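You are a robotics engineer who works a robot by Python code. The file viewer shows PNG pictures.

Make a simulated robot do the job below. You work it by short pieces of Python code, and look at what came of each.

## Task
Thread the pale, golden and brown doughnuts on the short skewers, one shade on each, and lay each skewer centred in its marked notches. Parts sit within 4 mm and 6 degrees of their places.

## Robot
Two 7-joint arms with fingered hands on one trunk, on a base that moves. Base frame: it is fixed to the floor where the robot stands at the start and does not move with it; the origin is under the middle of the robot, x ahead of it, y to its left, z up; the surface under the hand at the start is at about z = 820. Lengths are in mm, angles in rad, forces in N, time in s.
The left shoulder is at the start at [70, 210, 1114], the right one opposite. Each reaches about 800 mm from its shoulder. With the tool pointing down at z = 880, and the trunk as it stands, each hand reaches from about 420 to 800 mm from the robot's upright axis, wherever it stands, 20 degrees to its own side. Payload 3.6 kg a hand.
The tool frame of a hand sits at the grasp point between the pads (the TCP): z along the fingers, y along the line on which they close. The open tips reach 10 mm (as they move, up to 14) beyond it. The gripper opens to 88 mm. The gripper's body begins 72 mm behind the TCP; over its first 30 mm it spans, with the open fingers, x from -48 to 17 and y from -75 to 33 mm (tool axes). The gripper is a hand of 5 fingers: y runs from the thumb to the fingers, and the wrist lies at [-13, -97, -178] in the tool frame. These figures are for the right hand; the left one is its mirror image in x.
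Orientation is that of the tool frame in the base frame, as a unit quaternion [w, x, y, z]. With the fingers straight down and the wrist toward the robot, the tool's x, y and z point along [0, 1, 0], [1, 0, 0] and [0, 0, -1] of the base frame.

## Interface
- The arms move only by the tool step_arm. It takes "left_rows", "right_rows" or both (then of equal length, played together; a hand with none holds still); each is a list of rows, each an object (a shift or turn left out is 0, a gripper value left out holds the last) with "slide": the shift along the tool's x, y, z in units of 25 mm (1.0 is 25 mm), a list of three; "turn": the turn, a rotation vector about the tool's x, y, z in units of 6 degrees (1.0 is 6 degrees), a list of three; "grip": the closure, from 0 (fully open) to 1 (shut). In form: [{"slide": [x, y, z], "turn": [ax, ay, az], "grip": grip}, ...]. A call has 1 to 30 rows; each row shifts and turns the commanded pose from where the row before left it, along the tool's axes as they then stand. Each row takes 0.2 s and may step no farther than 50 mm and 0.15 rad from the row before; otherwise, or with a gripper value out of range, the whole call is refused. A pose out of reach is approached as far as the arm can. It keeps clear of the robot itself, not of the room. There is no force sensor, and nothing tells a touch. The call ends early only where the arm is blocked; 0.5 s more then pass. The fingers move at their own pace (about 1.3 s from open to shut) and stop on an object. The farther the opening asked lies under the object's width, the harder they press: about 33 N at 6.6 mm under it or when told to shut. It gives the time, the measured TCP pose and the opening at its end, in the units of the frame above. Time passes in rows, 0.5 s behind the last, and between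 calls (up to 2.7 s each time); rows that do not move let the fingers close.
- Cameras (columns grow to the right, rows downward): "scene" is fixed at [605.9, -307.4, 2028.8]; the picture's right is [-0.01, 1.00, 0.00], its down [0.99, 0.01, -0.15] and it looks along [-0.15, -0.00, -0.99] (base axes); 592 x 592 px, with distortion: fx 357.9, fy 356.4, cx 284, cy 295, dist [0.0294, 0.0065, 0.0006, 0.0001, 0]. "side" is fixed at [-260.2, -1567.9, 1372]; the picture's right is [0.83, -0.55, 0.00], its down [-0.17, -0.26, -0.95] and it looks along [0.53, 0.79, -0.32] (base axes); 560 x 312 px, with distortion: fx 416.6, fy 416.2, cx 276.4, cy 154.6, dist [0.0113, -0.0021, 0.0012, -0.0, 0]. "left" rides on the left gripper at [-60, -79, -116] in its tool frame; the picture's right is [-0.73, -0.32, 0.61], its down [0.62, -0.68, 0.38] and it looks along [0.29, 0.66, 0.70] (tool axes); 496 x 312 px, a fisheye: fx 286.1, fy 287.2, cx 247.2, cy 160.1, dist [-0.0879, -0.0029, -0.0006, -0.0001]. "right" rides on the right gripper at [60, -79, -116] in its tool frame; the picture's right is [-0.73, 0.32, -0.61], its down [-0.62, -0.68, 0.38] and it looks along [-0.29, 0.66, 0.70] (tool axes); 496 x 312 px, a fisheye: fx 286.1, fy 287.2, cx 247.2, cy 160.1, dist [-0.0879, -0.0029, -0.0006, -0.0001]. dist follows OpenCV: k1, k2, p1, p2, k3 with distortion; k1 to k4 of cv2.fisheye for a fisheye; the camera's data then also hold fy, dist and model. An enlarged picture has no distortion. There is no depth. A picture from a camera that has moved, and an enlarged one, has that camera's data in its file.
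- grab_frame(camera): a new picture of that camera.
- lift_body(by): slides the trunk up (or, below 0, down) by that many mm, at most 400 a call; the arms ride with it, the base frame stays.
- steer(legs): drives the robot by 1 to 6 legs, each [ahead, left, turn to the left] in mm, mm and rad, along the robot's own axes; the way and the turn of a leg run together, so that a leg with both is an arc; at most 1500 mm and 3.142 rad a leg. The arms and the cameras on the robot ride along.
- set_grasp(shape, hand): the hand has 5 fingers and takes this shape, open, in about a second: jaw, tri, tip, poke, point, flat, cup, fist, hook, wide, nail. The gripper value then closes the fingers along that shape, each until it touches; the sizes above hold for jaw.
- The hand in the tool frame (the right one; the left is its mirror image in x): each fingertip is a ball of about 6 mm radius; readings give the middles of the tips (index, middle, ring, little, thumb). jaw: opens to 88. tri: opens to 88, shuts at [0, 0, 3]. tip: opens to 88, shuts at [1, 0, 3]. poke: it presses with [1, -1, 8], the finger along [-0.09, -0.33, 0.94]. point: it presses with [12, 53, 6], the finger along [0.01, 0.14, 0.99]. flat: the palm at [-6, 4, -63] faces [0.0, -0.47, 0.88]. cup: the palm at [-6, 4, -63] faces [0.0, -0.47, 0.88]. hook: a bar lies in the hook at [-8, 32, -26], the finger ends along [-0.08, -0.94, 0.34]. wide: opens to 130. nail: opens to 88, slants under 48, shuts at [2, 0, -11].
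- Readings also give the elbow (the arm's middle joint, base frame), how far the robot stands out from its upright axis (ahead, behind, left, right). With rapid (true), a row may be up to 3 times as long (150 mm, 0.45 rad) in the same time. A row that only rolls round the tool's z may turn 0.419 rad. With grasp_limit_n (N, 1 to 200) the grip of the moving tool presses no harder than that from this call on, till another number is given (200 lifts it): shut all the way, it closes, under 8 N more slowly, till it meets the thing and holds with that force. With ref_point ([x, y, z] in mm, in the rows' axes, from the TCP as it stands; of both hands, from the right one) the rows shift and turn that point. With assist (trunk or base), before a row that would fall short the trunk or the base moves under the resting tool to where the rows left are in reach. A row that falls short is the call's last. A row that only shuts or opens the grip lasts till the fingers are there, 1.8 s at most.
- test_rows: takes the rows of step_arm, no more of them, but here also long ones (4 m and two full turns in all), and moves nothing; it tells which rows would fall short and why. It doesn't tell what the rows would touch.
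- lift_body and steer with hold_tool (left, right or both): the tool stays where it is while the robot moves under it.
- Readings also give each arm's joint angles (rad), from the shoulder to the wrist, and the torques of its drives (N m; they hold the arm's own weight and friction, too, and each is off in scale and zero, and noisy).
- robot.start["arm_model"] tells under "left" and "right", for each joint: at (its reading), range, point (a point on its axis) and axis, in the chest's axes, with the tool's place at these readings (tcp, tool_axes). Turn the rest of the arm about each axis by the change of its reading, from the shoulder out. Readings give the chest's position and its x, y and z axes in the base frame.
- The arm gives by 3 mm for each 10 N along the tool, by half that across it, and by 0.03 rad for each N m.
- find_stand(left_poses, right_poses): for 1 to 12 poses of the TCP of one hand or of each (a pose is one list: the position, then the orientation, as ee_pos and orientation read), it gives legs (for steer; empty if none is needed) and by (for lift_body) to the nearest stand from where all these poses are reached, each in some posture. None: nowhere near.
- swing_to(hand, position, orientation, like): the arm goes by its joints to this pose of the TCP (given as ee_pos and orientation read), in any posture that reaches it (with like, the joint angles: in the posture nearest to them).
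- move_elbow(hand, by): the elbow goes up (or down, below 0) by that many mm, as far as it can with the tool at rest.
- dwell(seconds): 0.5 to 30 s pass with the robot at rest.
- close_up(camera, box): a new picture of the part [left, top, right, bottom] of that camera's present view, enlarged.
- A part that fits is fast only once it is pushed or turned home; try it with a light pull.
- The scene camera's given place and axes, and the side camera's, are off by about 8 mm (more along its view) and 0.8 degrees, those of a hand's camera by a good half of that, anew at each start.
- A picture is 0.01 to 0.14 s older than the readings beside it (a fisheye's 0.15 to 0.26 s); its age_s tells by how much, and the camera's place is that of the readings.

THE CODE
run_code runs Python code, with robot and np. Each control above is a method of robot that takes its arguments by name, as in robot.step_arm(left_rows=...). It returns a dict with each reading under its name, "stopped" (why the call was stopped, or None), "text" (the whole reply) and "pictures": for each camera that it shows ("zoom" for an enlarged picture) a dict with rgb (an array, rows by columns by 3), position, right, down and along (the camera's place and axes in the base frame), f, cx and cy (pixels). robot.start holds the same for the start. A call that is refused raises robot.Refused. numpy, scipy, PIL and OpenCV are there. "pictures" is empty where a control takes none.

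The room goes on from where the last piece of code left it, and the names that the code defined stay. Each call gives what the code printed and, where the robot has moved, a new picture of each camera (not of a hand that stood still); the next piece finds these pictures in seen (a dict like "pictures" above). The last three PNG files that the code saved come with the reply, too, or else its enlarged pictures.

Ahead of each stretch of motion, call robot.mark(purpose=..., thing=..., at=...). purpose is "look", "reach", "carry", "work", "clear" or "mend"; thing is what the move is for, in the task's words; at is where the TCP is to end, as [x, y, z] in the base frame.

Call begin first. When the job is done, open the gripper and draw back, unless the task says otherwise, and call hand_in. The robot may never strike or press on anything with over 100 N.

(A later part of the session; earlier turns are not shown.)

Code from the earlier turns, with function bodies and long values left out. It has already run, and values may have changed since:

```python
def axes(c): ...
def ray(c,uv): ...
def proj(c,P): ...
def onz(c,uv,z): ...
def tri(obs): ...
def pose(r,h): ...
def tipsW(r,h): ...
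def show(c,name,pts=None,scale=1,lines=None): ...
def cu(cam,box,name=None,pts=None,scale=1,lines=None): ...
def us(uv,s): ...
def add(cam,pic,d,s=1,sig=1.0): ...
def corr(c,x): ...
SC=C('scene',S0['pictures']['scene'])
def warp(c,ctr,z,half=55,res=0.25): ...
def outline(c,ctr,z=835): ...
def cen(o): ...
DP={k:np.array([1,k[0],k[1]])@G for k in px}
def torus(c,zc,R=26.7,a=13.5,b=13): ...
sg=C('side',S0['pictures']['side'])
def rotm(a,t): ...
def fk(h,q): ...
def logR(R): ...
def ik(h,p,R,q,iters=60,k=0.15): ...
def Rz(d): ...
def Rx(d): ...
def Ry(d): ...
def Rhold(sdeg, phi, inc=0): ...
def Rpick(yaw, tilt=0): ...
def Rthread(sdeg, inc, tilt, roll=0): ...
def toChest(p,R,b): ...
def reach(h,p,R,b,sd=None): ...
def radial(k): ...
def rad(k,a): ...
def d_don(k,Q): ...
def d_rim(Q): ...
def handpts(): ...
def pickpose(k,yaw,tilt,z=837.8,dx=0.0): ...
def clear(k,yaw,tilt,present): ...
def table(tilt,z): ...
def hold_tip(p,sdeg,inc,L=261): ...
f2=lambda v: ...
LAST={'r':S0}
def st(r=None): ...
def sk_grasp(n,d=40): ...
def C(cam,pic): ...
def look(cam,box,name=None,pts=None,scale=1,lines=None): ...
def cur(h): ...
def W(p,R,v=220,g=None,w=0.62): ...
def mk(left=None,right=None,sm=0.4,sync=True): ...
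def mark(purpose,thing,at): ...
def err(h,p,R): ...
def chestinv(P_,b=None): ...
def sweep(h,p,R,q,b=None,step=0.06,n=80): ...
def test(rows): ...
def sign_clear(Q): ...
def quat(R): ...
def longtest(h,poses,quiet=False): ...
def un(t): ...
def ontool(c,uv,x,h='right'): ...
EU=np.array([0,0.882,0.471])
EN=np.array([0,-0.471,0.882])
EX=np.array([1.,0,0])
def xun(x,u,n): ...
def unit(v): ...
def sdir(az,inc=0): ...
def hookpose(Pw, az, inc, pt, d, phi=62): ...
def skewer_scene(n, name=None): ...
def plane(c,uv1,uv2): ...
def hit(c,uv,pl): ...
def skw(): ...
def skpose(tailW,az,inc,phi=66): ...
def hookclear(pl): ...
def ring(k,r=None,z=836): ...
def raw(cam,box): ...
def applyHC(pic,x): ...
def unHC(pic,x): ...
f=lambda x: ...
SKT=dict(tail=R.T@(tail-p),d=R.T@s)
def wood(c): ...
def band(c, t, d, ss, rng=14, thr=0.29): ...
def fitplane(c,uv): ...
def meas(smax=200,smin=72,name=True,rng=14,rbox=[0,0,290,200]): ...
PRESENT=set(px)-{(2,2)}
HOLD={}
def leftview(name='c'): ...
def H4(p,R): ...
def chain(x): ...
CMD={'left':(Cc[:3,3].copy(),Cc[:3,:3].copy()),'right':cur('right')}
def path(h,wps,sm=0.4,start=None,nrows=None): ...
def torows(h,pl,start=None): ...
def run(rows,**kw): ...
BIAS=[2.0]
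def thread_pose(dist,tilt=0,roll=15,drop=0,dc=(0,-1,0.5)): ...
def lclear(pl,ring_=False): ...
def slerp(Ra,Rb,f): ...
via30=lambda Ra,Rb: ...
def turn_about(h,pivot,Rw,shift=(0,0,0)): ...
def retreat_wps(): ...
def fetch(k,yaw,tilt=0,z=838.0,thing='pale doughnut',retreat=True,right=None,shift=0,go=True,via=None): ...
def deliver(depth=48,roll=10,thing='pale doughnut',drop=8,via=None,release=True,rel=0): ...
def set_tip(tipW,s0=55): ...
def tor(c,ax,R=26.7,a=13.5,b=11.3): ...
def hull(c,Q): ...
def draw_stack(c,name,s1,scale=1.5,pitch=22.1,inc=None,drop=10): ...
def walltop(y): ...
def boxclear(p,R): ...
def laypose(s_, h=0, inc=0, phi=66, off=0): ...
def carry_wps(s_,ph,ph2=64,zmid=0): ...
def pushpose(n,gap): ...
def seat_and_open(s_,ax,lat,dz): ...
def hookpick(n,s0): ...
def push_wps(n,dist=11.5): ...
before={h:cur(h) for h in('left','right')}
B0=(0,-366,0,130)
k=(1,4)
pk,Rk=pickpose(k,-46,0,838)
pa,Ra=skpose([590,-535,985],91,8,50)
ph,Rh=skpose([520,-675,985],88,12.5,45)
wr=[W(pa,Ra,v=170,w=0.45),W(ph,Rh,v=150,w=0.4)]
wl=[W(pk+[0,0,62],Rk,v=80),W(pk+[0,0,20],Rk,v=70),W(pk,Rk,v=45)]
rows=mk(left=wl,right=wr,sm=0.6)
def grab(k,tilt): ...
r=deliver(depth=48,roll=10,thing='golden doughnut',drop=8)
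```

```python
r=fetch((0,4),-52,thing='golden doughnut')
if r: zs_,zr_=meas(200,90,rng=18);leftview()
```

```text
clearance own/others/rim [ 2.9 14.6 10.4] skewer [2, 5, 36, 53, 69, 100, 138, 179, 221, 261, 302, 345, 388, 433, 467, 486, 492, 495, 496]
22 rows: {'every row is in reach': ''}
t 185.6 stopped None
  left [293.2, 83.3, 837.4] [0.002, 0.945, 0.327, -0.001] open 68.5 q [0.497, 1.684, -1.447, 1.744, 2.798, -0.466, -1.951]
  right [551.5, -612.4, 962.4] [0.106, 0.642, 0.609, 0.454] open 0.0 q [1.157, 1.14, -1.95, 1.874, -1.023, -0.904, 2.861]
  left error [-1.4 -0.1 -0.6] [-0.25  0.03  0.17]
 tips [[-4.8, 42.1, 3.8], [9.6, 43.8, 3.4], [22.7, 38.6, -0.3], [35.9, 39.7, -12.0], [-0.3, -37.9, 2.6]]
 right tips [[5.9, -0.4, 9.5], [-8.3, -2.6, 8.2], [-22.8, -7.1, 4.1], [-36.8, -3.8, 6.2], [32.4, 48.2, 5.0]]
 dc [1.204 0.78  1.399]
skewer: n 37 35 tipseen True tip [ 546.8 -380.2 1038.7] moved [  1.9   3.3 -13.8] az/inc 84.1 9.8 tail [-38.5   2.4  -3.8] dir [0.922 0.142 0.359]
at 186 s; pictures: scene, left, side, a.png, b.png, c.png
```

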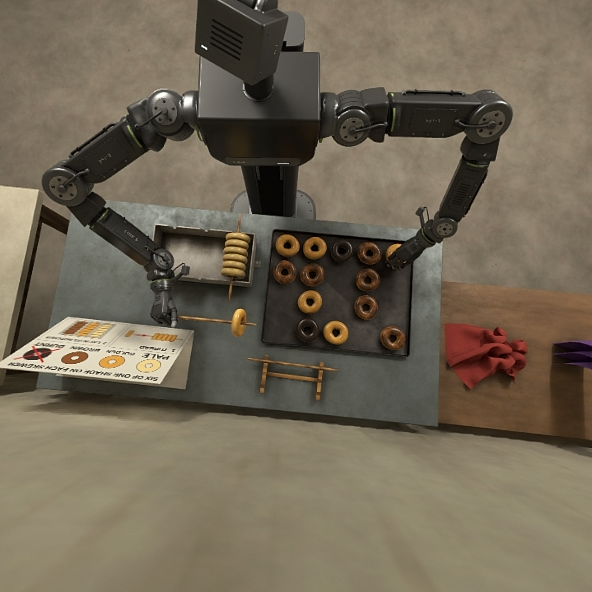

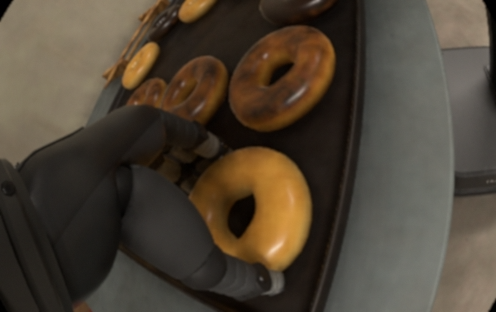

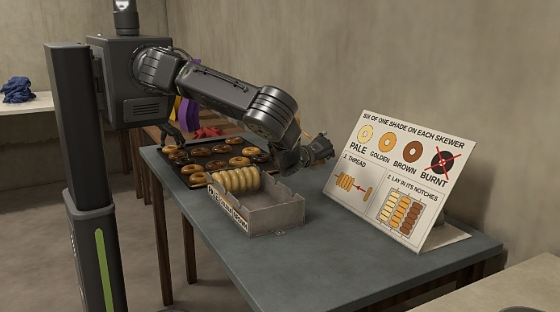

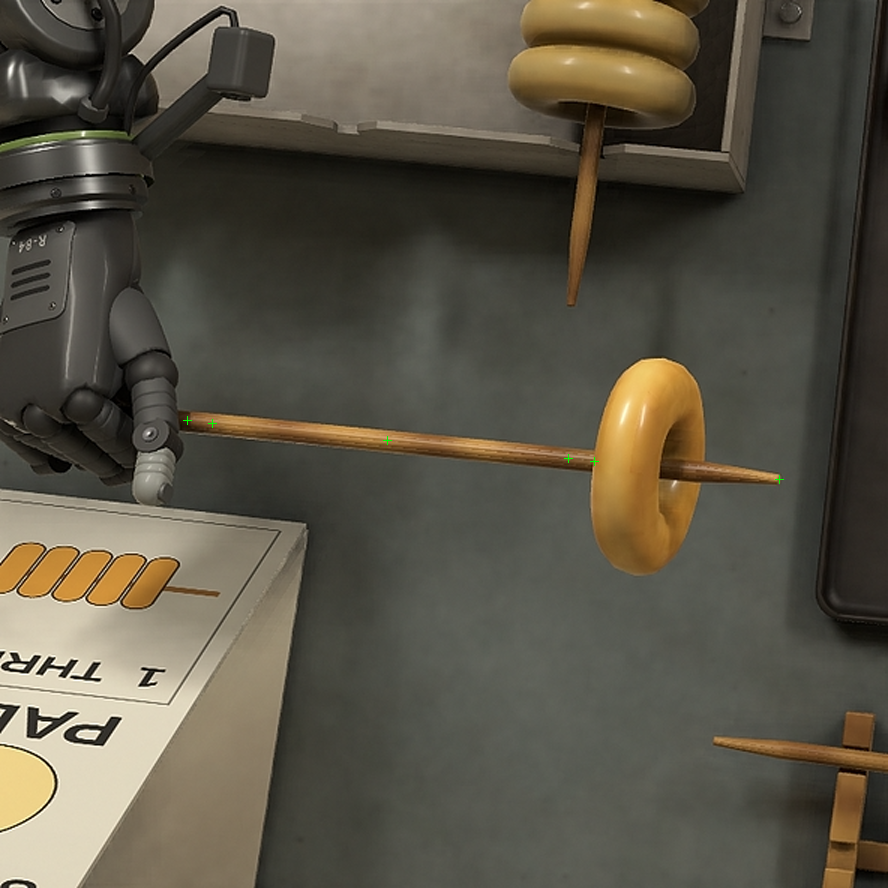

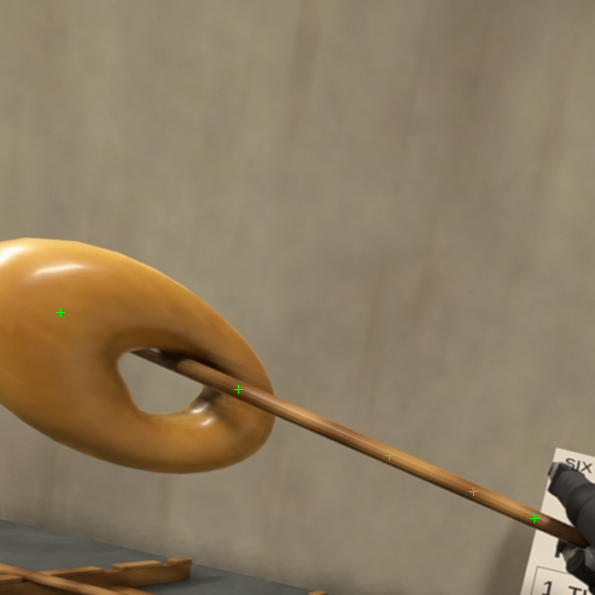

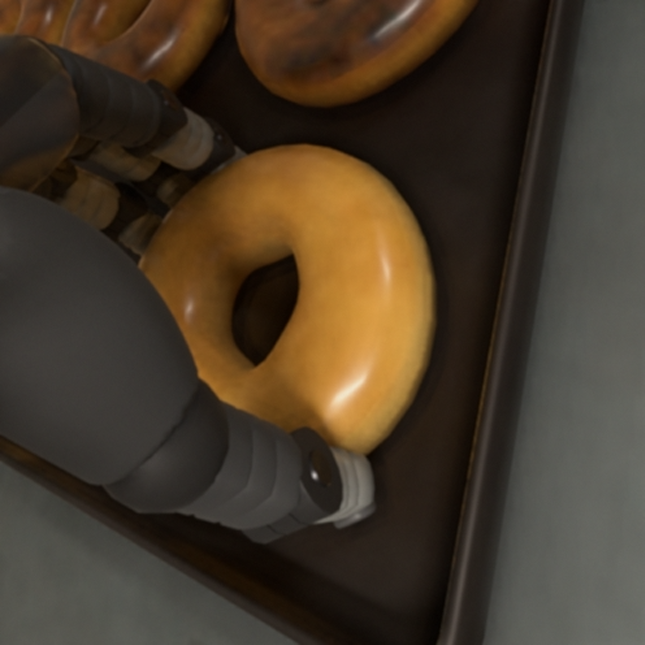

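```python
r=deliver(depth=48,roll=10,thing='golden doughnut',drop=8)
if r:
    t,d,tip=skw();u_,v_=proj(SC,t+200*d);look('scene',[u_-58,v_-58,u_+58,v_+58],'a',np.array([tip]),1.5);look('right',[0,0,290,200],'b',None,1.2)
    for k,yaws in(((0,1),(-52,-58,-64,-70)),((0,0),(-52,-58,-64,-70))):
        for y in yaws: print(k,y,np.round(clear(k,y,0,PRESENT),1),round(float(reach('left',*pickpose(k,y,0,838),B0)[0]),2))
```

```text
skewer [490, 481, 456, 417, 375, 334, 294, 254, 214, 175, 140, 109, 84, 68, 51, 41, 24, 9, 0, 0, 0]
23 rows: {'every row is in reach': ''}
t 191.3 stopped None
  left [541.6, -425.8, 1024.1] [0.472, 0.61, 0.461, -0.44] open 80.6 q [0.742, 0.52, -1.105, 1.588, 2.313, -0.136, -0.11]
  right [552.8, -612.5, 962.4] [0.106, 0.642, 0.609, 0.454] open 0.0 q [1.159, 1.143, -1.95, 1.88, -1.021, -0.904, 2.857]
  left error [-2.7 -1.   0.1] [-0.15  0.09 -0.  ]
 right tips [[5.9, -0.4, 9.5], [-8.3, -2.6, 8.2], [-22.8, -7.1, 4.1], [-37.0, -3.5, 5.3], [32.4, 48.2, 5.0]]
(0, 1) -52 [ 1.6  1.6 12.8] 0.13
(0, 1) -58 [ 1.6  3.7 16.8] 0.16
(0, 1) -64 [ 1.7  5.7 21.1] 0.18
(0, 1) -70 [ 1.9  2.2 25.7] 0.2
(0, 0) -52 [4.  0.1 7. ] 0.12
(0, 0) -58 [3.7 2.3 4.1] 0.14
(0, 0) -64 [3.5 5.1 1.7] 0.16
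(0, 0) -70 [ 3.2  8.  -0.3] 0.18
at 192 s; pictures: scene, left, side, a.png, b.png
```

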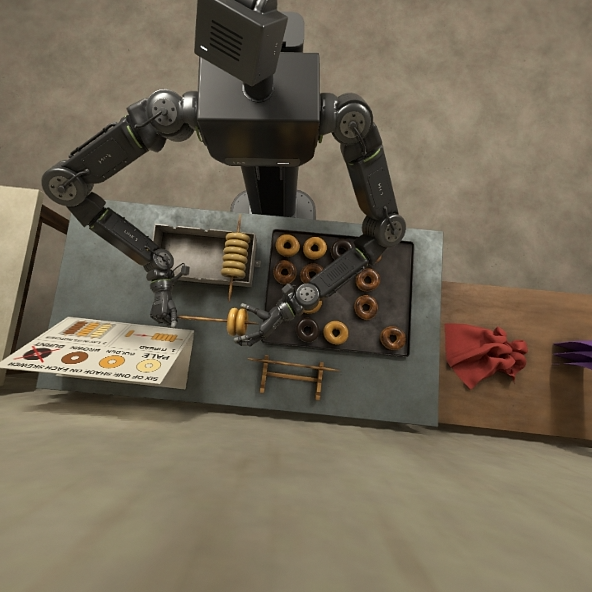

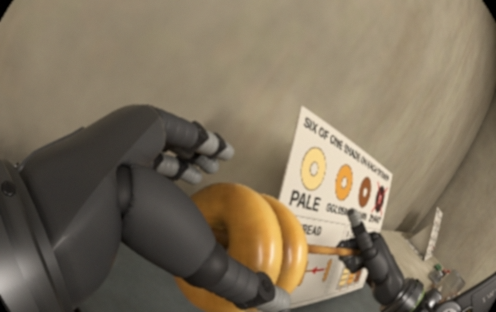

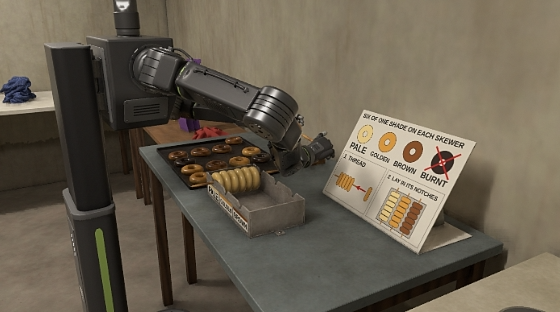

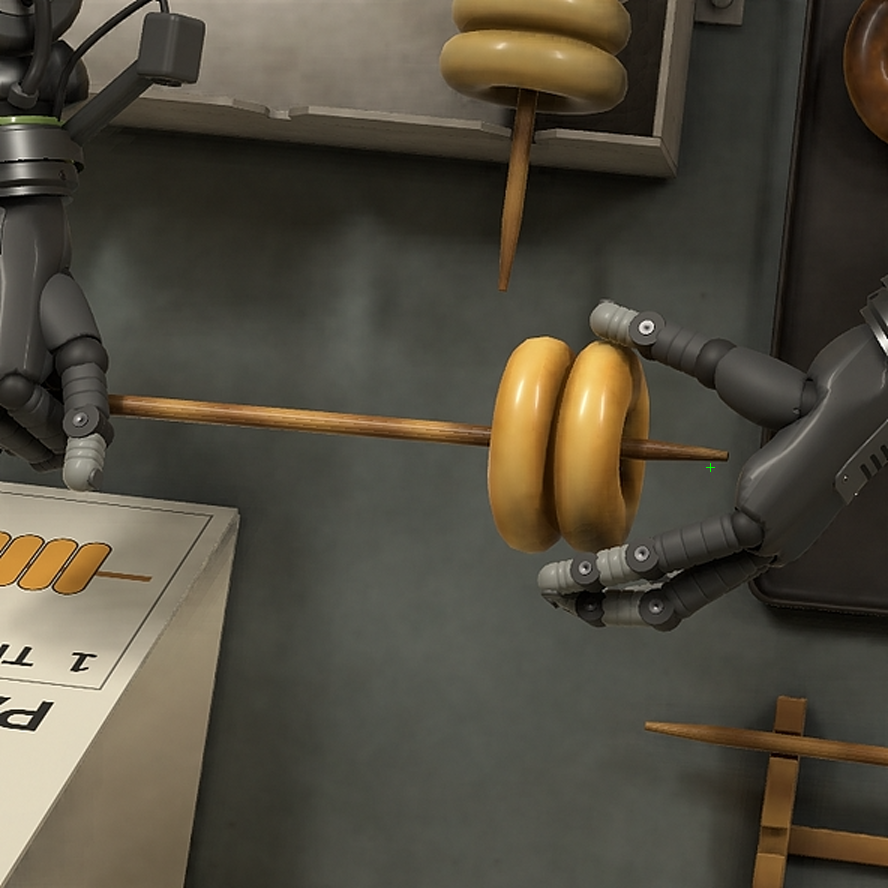

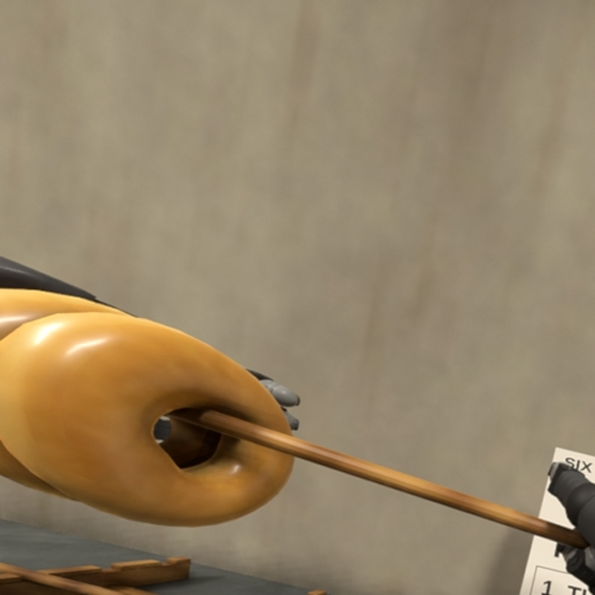

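```python
zs_,zr_=meas(180,80,rng=22)
print(np.array([un(t) for t in LAST['r']['right_fingertips']]).round(1).tolist())
t,d,tip=skw();u_,v_=proj(sg,t+100*d);look('side',[u_-40,v_-30,u_+40,v_+30],'c',np.array([t,tip]),1.5)
```

```text
skewer: n 34 32 tipseen True tip [ 542.9 -375.6 1015.2] moved [ -5.3   4.7 -23.5] az/inc 85.0 4.5 tail [-35.7   3.1  -7.3] dir [0.894 0.096 0.437]
[[5.9, -0.4, 9.5], [-8.3, -2.6, 8.2], [-22.8, -7.1, 4.1], [-37.0, -3.5, 5.3], [32.4, 48.2, 5.0]]
at 195 s; pictures: a.png, b.png, c.png
```

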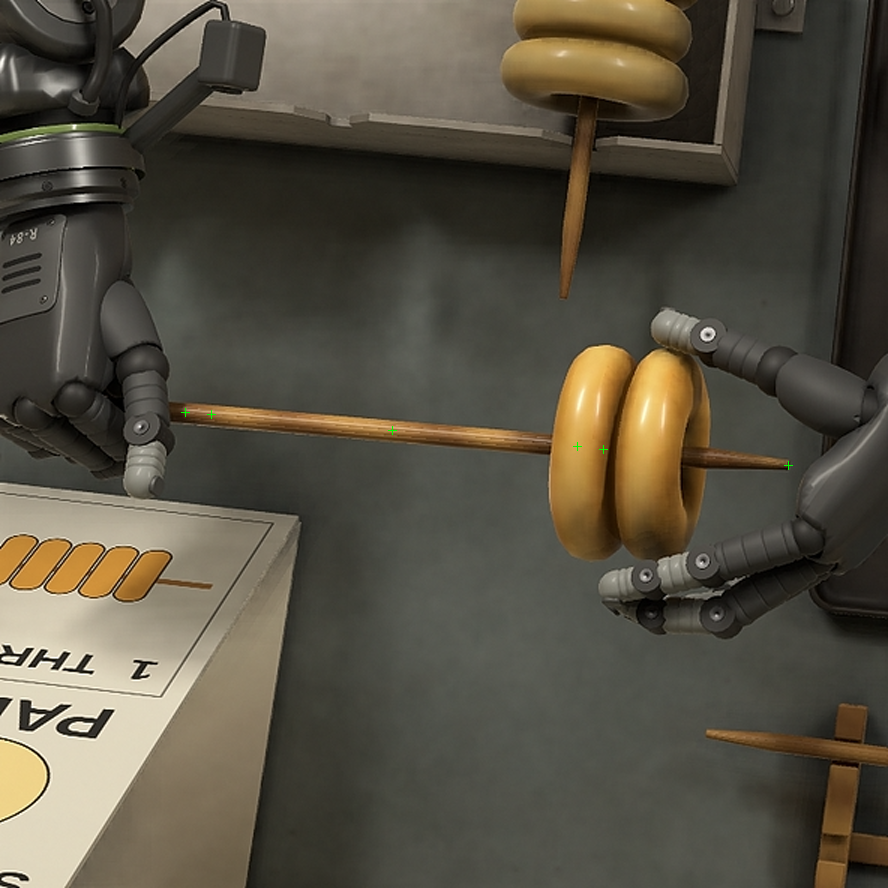

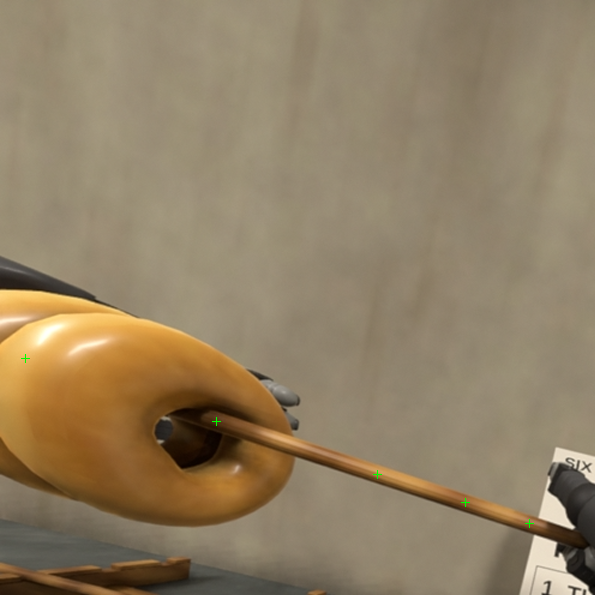

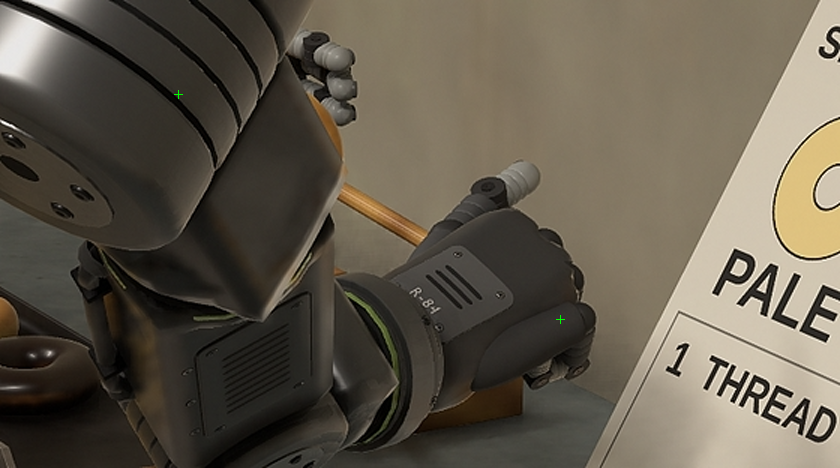

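```python
import linecache
ks=sorted([k for k in linecache.cache if k.startswith('code')],key=lambda s:int(s[4:]))
def retreat_wps():
    t,d,tip=skw();p,R=CMD['left'];dn=unit(np.array([0,0,-1.])+d*d[2]);lat=np.cross(d,dn)
    s_=(p-tip)@d;c=p-lat*np.clip((p-tip)@lat,-4,4)*0.7
    h_=(p-tip)@dn-9.5
    if abs(h_)>25 or h_>4: c=c-dn*h_*0.5
    return [W(c+5*d,R,v=55),W(c+d*(28-s_),R,v=170)]
print(retreat_wps()[0]['p']-CMD['left'][0])
r=fetch((0,1),-64,thing='golden doughnut')
if r: zs_,zr_=meas(178,80,rng=18);leftview()
```

```text
[-2.358  5.208  0.391]
clearance own/others/rim [ 1.7  5.7 21.1] skewer [0, 4, 30, 51, 37, 34, 52, 76, 91, 113, 140, 165, 189, 216, 241, 256, 264, 268, 270]
22 rows: {'every row is in reach': ''}
t 202.4 stopped None
  left [267.7, -198.3, 837.0] [0.0, 0.974, 0.225, 0.002] open 68.0 q [0.541, 1.281, -1.477, 2.346, 0.543, -0.545, 0.22]
  right [552.7, -612.2, 962.6] [0.107, 0.642, 0.609, 0.454] open 0.0 q [1.161, 1.143, -1.948, 1.88, -1.019, -0.902, 2.855]
  left error [-1.4  0.2 -1. ] [ 0.05 -0.22  0.02]
 tips [[-5.6, 42.0, 2.3], [9.3, 43.8, 3.0], [23.4, 38.5, 0.6], [36.1, 37.7, -10.6], [-0.2, -38.4, 0.8]]
 right tips [[5.9, -0.4, 9.5], [-8.3, -2.6, 8.2], [-22.8, -7.1, 4.1], [-37.1, -8.2, 1.6], [32.4, 48.2, 5.0]]
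 dc [1.198 0.825 1.005]
skewer: n 33 31 tipseen True tip [ 543.3 -375.  1015. ] moved [ 0.4  0.2 -0.1] az/inc 84.9 4.4 tail [-35.6   3.3  -7.1] dir [0.894 0.097 0.438]
at 202 s; pictures: scene, left, side, a.png, b.png, c.png
```

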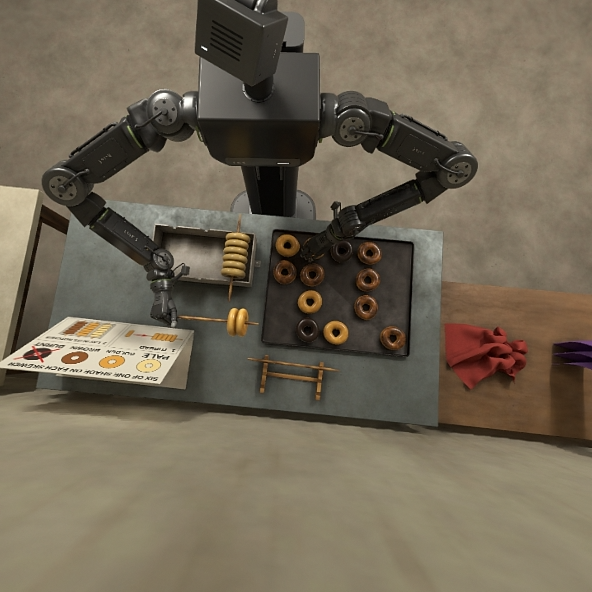

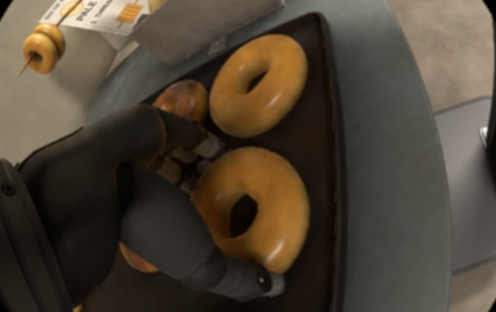

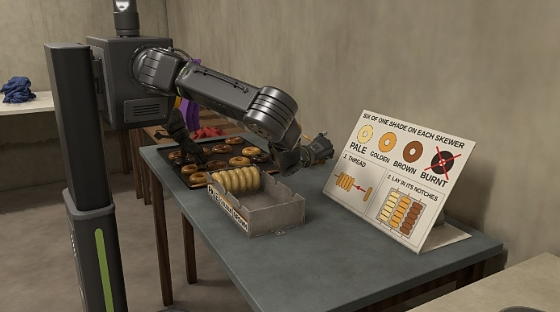

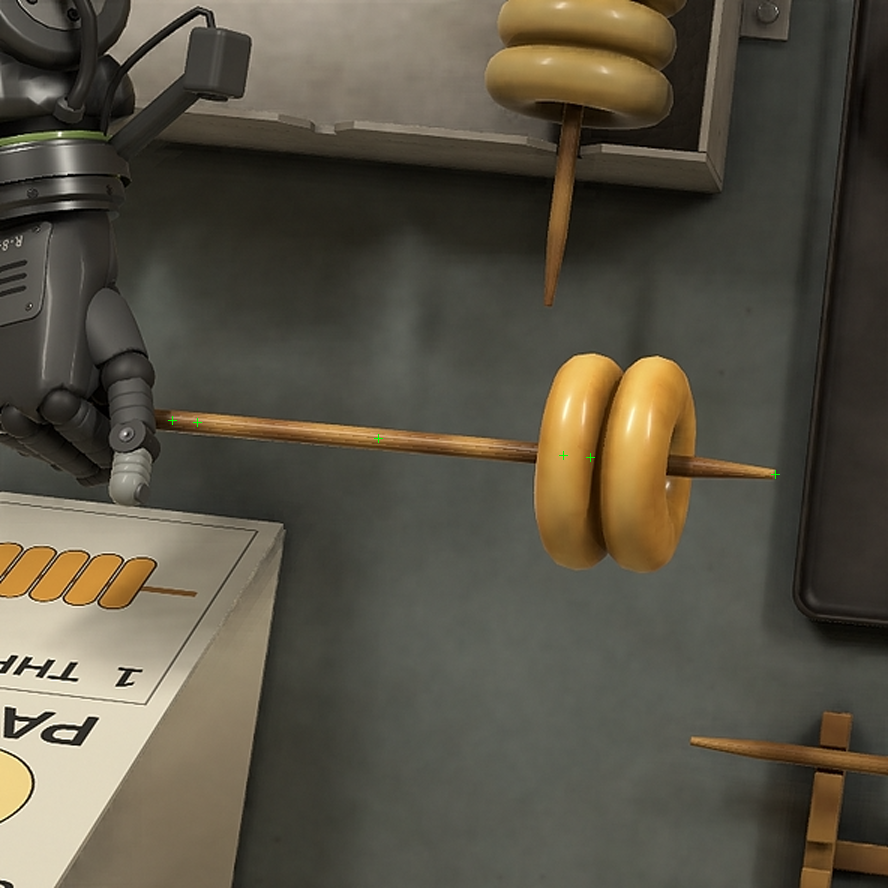

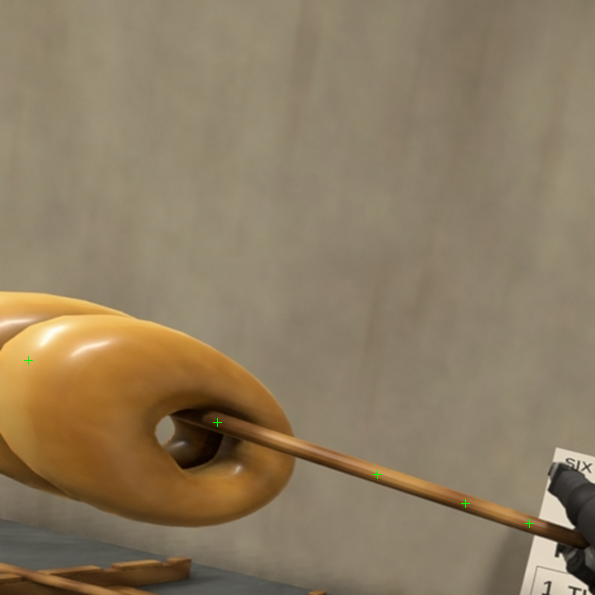

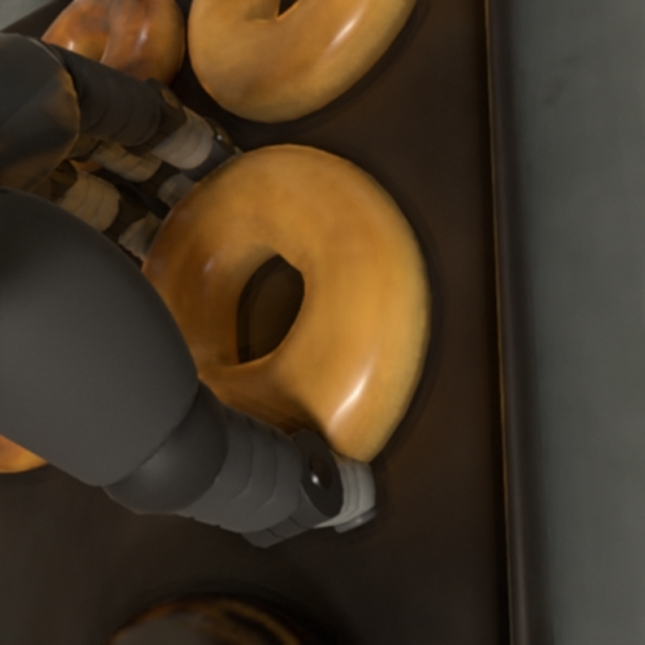

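```python
dc=np.array([HOLD['dc'][0],0,HOLD['dc'][2]]);p,R=CMD['left'];tp=lambda dist,dr=0:thread_pose(dist,0,10,dr,dc)
BIAS[0]=0
e_=np.array([1.2,0,0])
w=[W(p+[0,0,42],R,v=160),W(tp(70)[0]+e_,tp(70)[1],v=230,w=0.7),W(tp(20)[0]+e_,tp(20)[1],v=130)]+[W(tp(a_,b_)[0]+e_,tp(a_,b_)[1],v=v_) for a_,b_,v_ in[(-12,-1,70),(-28,-9,50),(-46,-17,45)]]
BIAS[0]=1
print(lclear(path('left',w),True))
rows=mk(left=w)
if test(rows):
    mark('carry','golden doughnut',w[-1]['p'])
    r=run(rows,grasp_limit_n=10);err('left',w[-1]['p']-e_,w[-1]['R']);print(np.array([un(t) for t in r['right_fingertips']]).round(1).tolist());print(r['left_fingertips'])
    zs_,zr_=meas(160,80,rng=18);leftview()
```

```text
[266, 257, 239, 215, 193, 173, 151, 130, 114, 100, 82, 71, 67, 69, 65, 49, 40, 26, 14, 4, 0, 0, 0, 0]
24 rows: {'every row is in reach': ''}
t 207.6 stopped None
  left [541.2, -421.5, 1029.0] [0.501, 0.581, 0.447, -0.46] open 67.4 q [0.602, 0.464, -0.93, 1.583, 2.288, -0.211, -0.15]
  right [552.8, -612.6, 962.6] [0.105, 0.643, 0.608, 0.454] open 0.0 q [1.159, 1.145, -1.948, 1.88, -1.021, -0.902, 2.861]
  left error [ 2.1 -0.4 -0.7] [-0.11  0.14  0.09]
[[5.9, -0.4, 9.5], [-8.3, -2.6, 8.2], [-22.8, -7.1, 4.1], [-37.1, -8.2, 1.6], [32.4, 48.2, 5.0]]
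[[-5.6, 42.0, 2.3], [9.3, 43.8, 3.0], [23.4, 38.5, 0.6], [36.1, 37.7, -10.6], [-0.2, -38.4, 0.8]]
skewer: n 27 25 tipseen True tip [ 544.9 -376.6 1022.9] moved [ 1.1 -1.   7. ] az/inc 84.6 6.1 tail [-35.9   2.6  -6.7] dir [0.902 0.11  0.417]
at 208 s; pictures: scene, left, side, a.png, b.png, c.png
```

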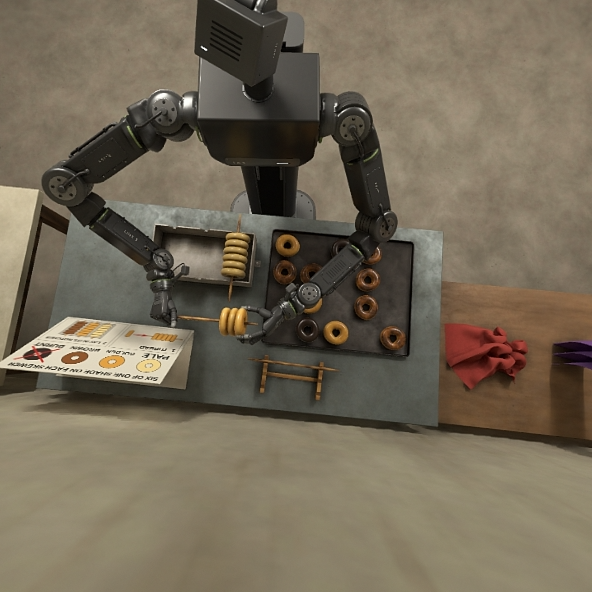

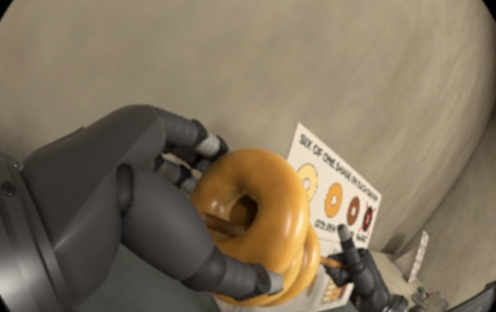

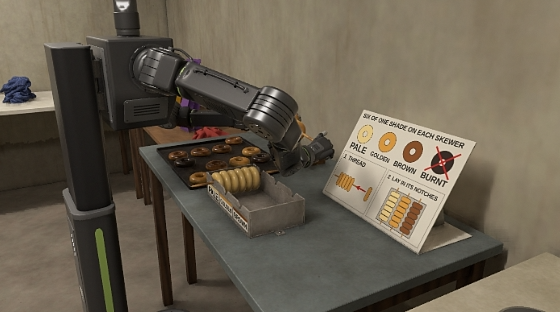

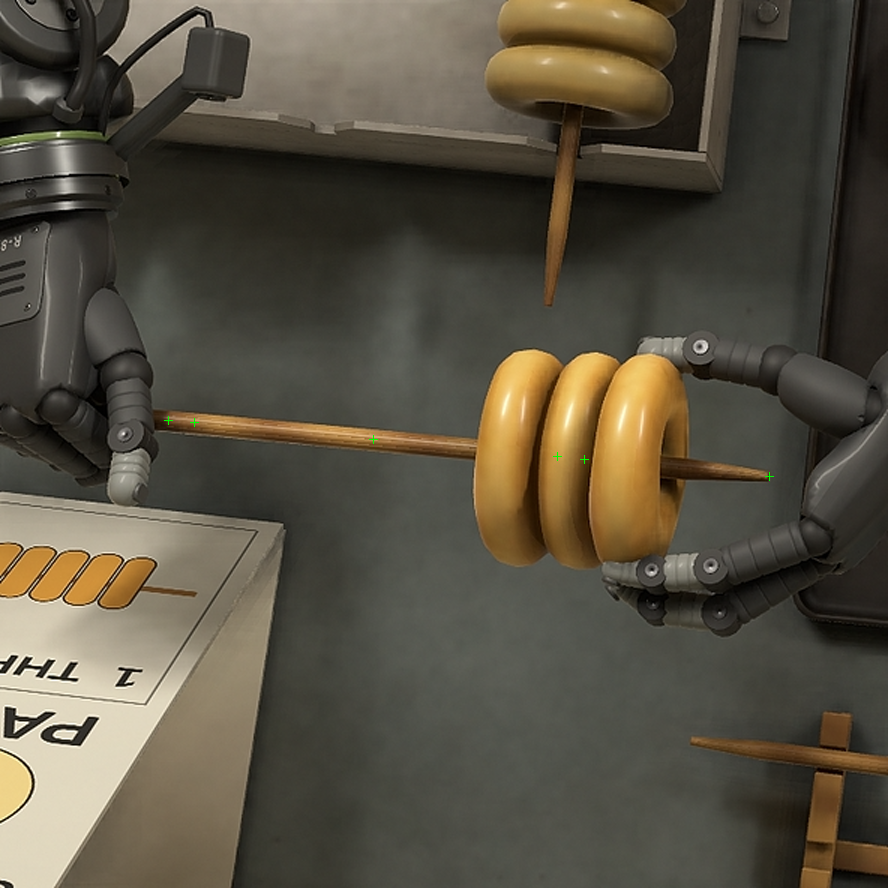

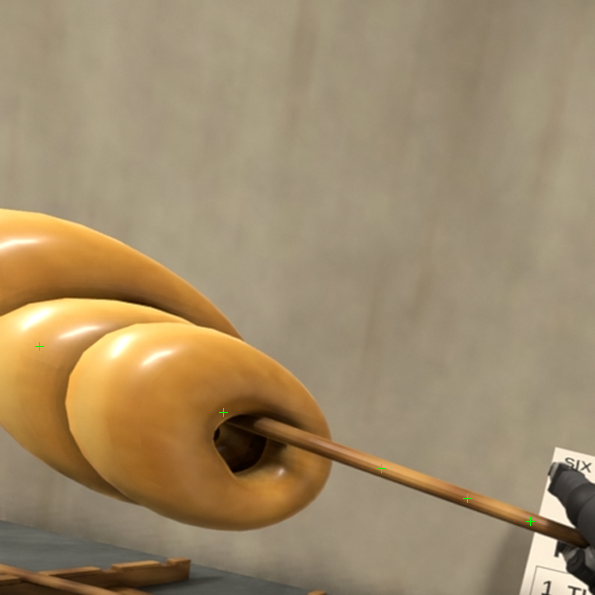

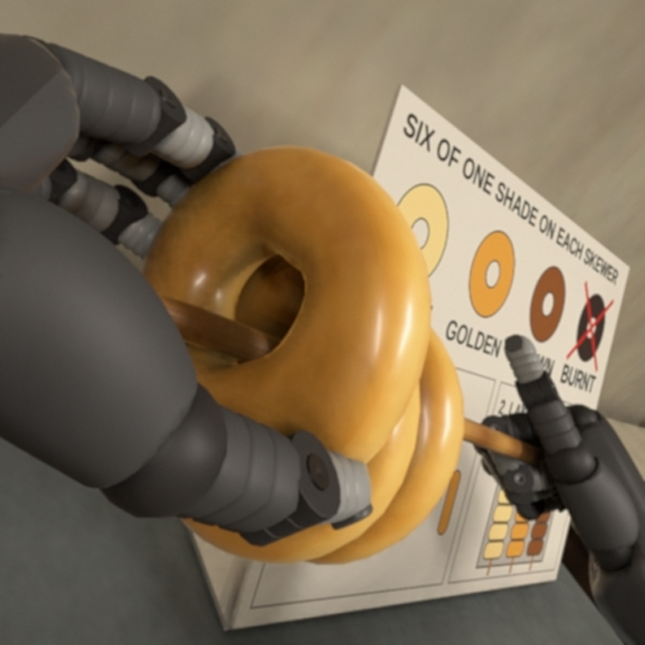

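```python
t,d,tip=skw();az=np.degrees(np.arctan2(d[1],d[0]));inc=np.degrees(np.arcsin(d[2]))
pm,Rm=cur('right');s0=(6.5-un(SKT['tail'])[0])/SKT['d'][0];print('index at',s0,un(Rm.T@(t+s0*d-pm)))
V=xun(6.5,20.5,15.5);DL=0.955*EX+0.235*EU+0.18*EN
pA,RA=hookpose(t+s0*d,az,inc,xun(6.5,17,15.5),SKT['d'],56)
pB,RB=hookpose(t+s0*d,az,inc,V,DL,66);pC,RC=hookpose(t+55*d,az,inc,V,DL,66)
a=path('right',[W(pA,RA,v=15,w=0.2)],sm=0.2,nrows=5);a=[(p_,R_,0.8) for p_,R_,_ in a]
b=path('right',[W(pB,RB,v=30,w=0.3),W(pC,RC,v=16,w=0.2)],sm=0.4,start=(pA,RA))
print(hookclear(a+b),pC-pm,np.degrees(logR(RC@Rm.T)))
rows={'right_rows':torows('right',a+b)}
if test(rows):
    mark('mend','short skewer for the golden doughnuts',pC)
    r=run(rows,grasp_limit_n=200);err('right',pC,RC);print(np.array([un(t_) for t_ in r['right_fingertips']]).round(1).tolist());print(r['left_fingertips'])
    pm,Rm=cur('right');SKT.update(tail=Rm.T@(t-pm),d=Rm.T@d)
    zs_,zr_=meas(160,smin=90,rng=18)
    t,d,tip=skw();u_,v_=proj(sg,t+10*d);look('side',[u_-30,v_-20,u_+25,v_+15],'c',np.array([t]),2,lines=[np.array([t,tip])])
    print('index at',(6.5-un(SKT['tail'])[0])/SKT['d'][0])
```

```text
index at 47.03510711902135 [ 6.5    7.79  12.857]
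('sign', np.float64(72.0), 'zmin', np.float64(959.0)) [-26.346  -0.802  -7.785] [-13.192  19.016   6.913]
17 rows: {'every row is in reach': ''}
t 212.1 stopped None
  left [541.2, -421.6, 1028.9] [0.502, 0.582, 0.447, -0.459] open 67.4 q [0.602, 0.463, -0.93, 1.581, 2.288, -0.211, -0.152]
  right [524.9, -613.7, 954.2] [0.048, 0.656, 0.701, 0.277] open 8.3 q [1.424, 1.248, -2.058, 2.025, -0.424, -0.548, 2.25]
  right error [-1.6 -0.3 -0.6] [ 0.28 -0.08 -0.12]
[[5.8, 11.0, 21.9], [-8.0, 13.0, 23.5], [-22.5, 7.9, 21.0], [-37.5, 3.2, 16.8], [40.9, 44.3, 7.6]]
[[-5.6, 42.0, 2.3], [9.3, 43.8, 3.0], [23.4, 38.5, 0.6], [36.1, 37.7, -10.6], [-0.2, -38.4, 0.8]]
skewer: n 24 22 tipseen True tip [ 545.  -376.7 1023.5] moved [ 0.1 -0.1  0.6] az/inc 84.5 6.5 tail [-45.8   9.1   6.2] dir [0.956 0.234 0.178]
index at 54.72012786267596
at 212 s; pictures: scene, right, side, a.png, b.png, c.png
```

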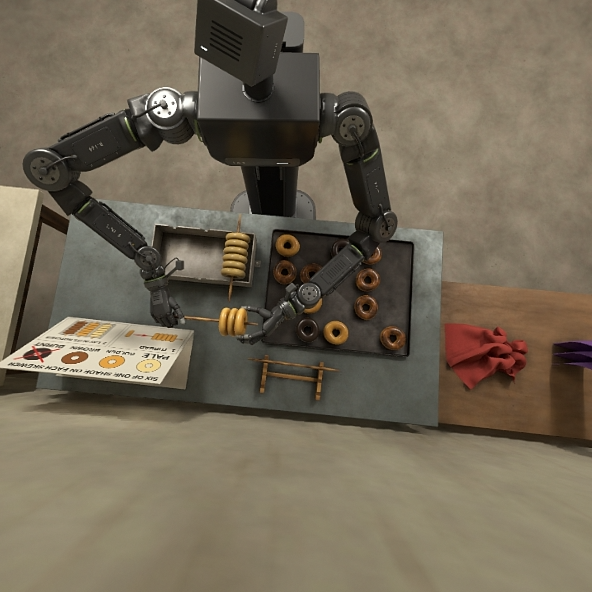

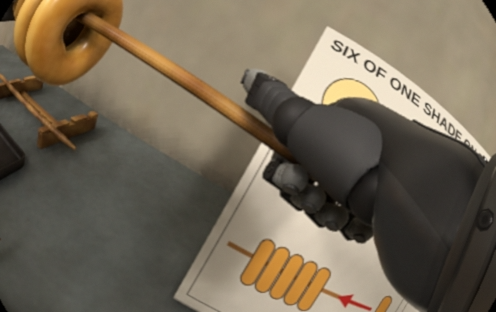

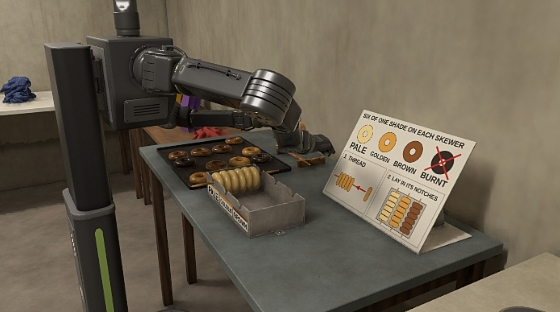

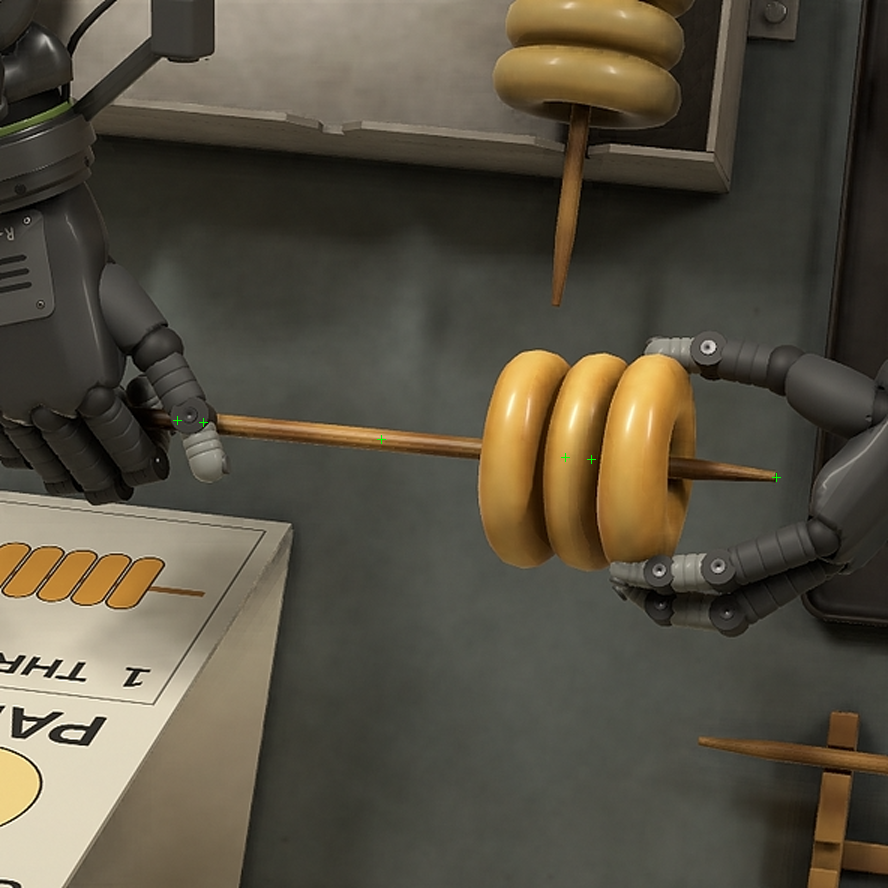

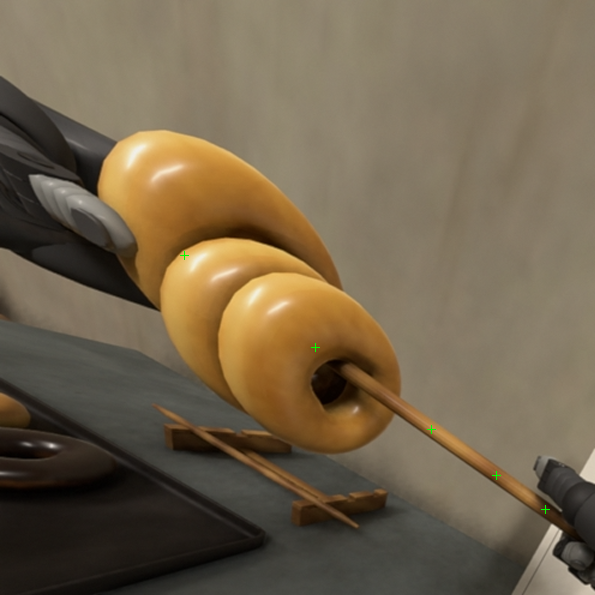

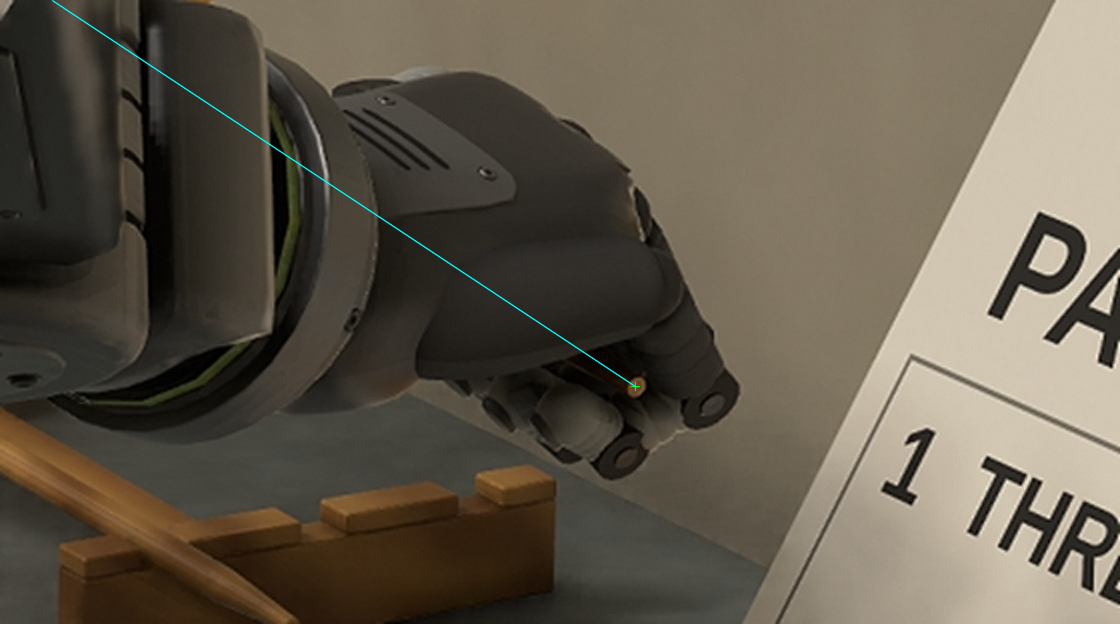

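```python
t,d,tip=skw();az=np.degrees(np.arctan2(d[1],d[0]));inc=np.degrees(np.arcsin(d[2]))
X=t+55*d;Xl=t+255*d
X2=X+[0,0,-17];d2=unit(Xl-X2);X2=Xl-200*d2
w=[W(*hookpose(X,az,inc,xun(6.5,16,14.5),0.955*EX+0.2*EU+0.21*EN,61),v=8,w=0.2,g=1.0),
   W(*hookpose(X2,az,np.degrees(np.arcsin(d2[2])),xun(6.5,10.5,13),0.945*EX+0.145*EU+0.29*EN,45),v=25,w=0.25,g=1.0)]
rows=mk(right=w,sm=0.4);rows['right_rows']+=[{},{}]
print(hookclear(path('right',w)),[r_.get('grip') for r_ in rows['right_rows']])
if test(rows):
    mark('mend','short skewer for the golden doughnuts',w[-1]['p'])
    r=run(rows,grasp_limit_n=200);err('right',w[-1]['p'],w[-1]['R']);print(np.array([un(t_) for t_ in r['right_fingertips']]).round(1).tolist());print(r['left_fingertips'],r['right_elbow'])
    pm,Rm=cur('right');SKT.update(tail=Rm.T@(X2-55*d2-pm),d=Rm.T@d2)
    zs_,zr_=meas(160,smin=90,rng=18)
    t,d,tip=skw();u_,v_=proj(sg,t+10*d);look('side',[u_-30,v_-20,u_+25,v_+15],'c',np.array([t]),2,lines=[np.array([t,tip])])
    print('index at',(6.5-un(SKT['tail'])[0])/SKT['d'][0])
```

```text
('sign', np.float64(65.0), 'zmin', np.float64(942.0)) [1.0, 1.0, 1.0, 1.0, 1.0, 1.0, 1.0, 1.0, 1.0, 1.0, 1.0, 1.0, 1.0, 1.0, None, None]
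16 rows: {'every row is in reach': ''}
t 215.5 stopped None
  left [541.2, -421.5, 1028.9] [0.502, 0.582, 0.447, -0.459] open 68.4 q [0.6, 0.463, -0.929, 1.58, 2.288, -0.213, -0.154]
  right [552.7, -604.4, 945.4] [0.129, 0.641, 0.613, 0.444] open 0.0 q [1.108, 1.093, -1.936, 1.85, -1.019, -0.96, 2.798]
  right error [ 0.8 -0.2  0.5] [0.09 0.   0.08]
[[6.9, -1.0, 9.2], [-8.1, -2.7, 8.2], [-23.2, -4.2, 6.9], [-37.0, -2.5, 8.0], [31.3, 48.1, 4.4]]
[[-5.5, 40.9, 2.4], [9.3, 43.8, 3.0], [23.4, 38.5, 0.6], [36.1, 37.7, -10.6], [0.2, -39.9, 2.4]] [212.6, -832.3, 1157.5]
skewer: n 24 22 tipseen True tip [ 544.7 -378.1 1027.4] moved [-0.3 -0.8  0.1] az/inc 84.2 11.2 tail [-45.5   0.1  -4. ] dir [0.944 0.15  0.294]
index at 55.12091034168794
at 216 s; pictures: scene, right, side, a.png, b.png, c.png
```

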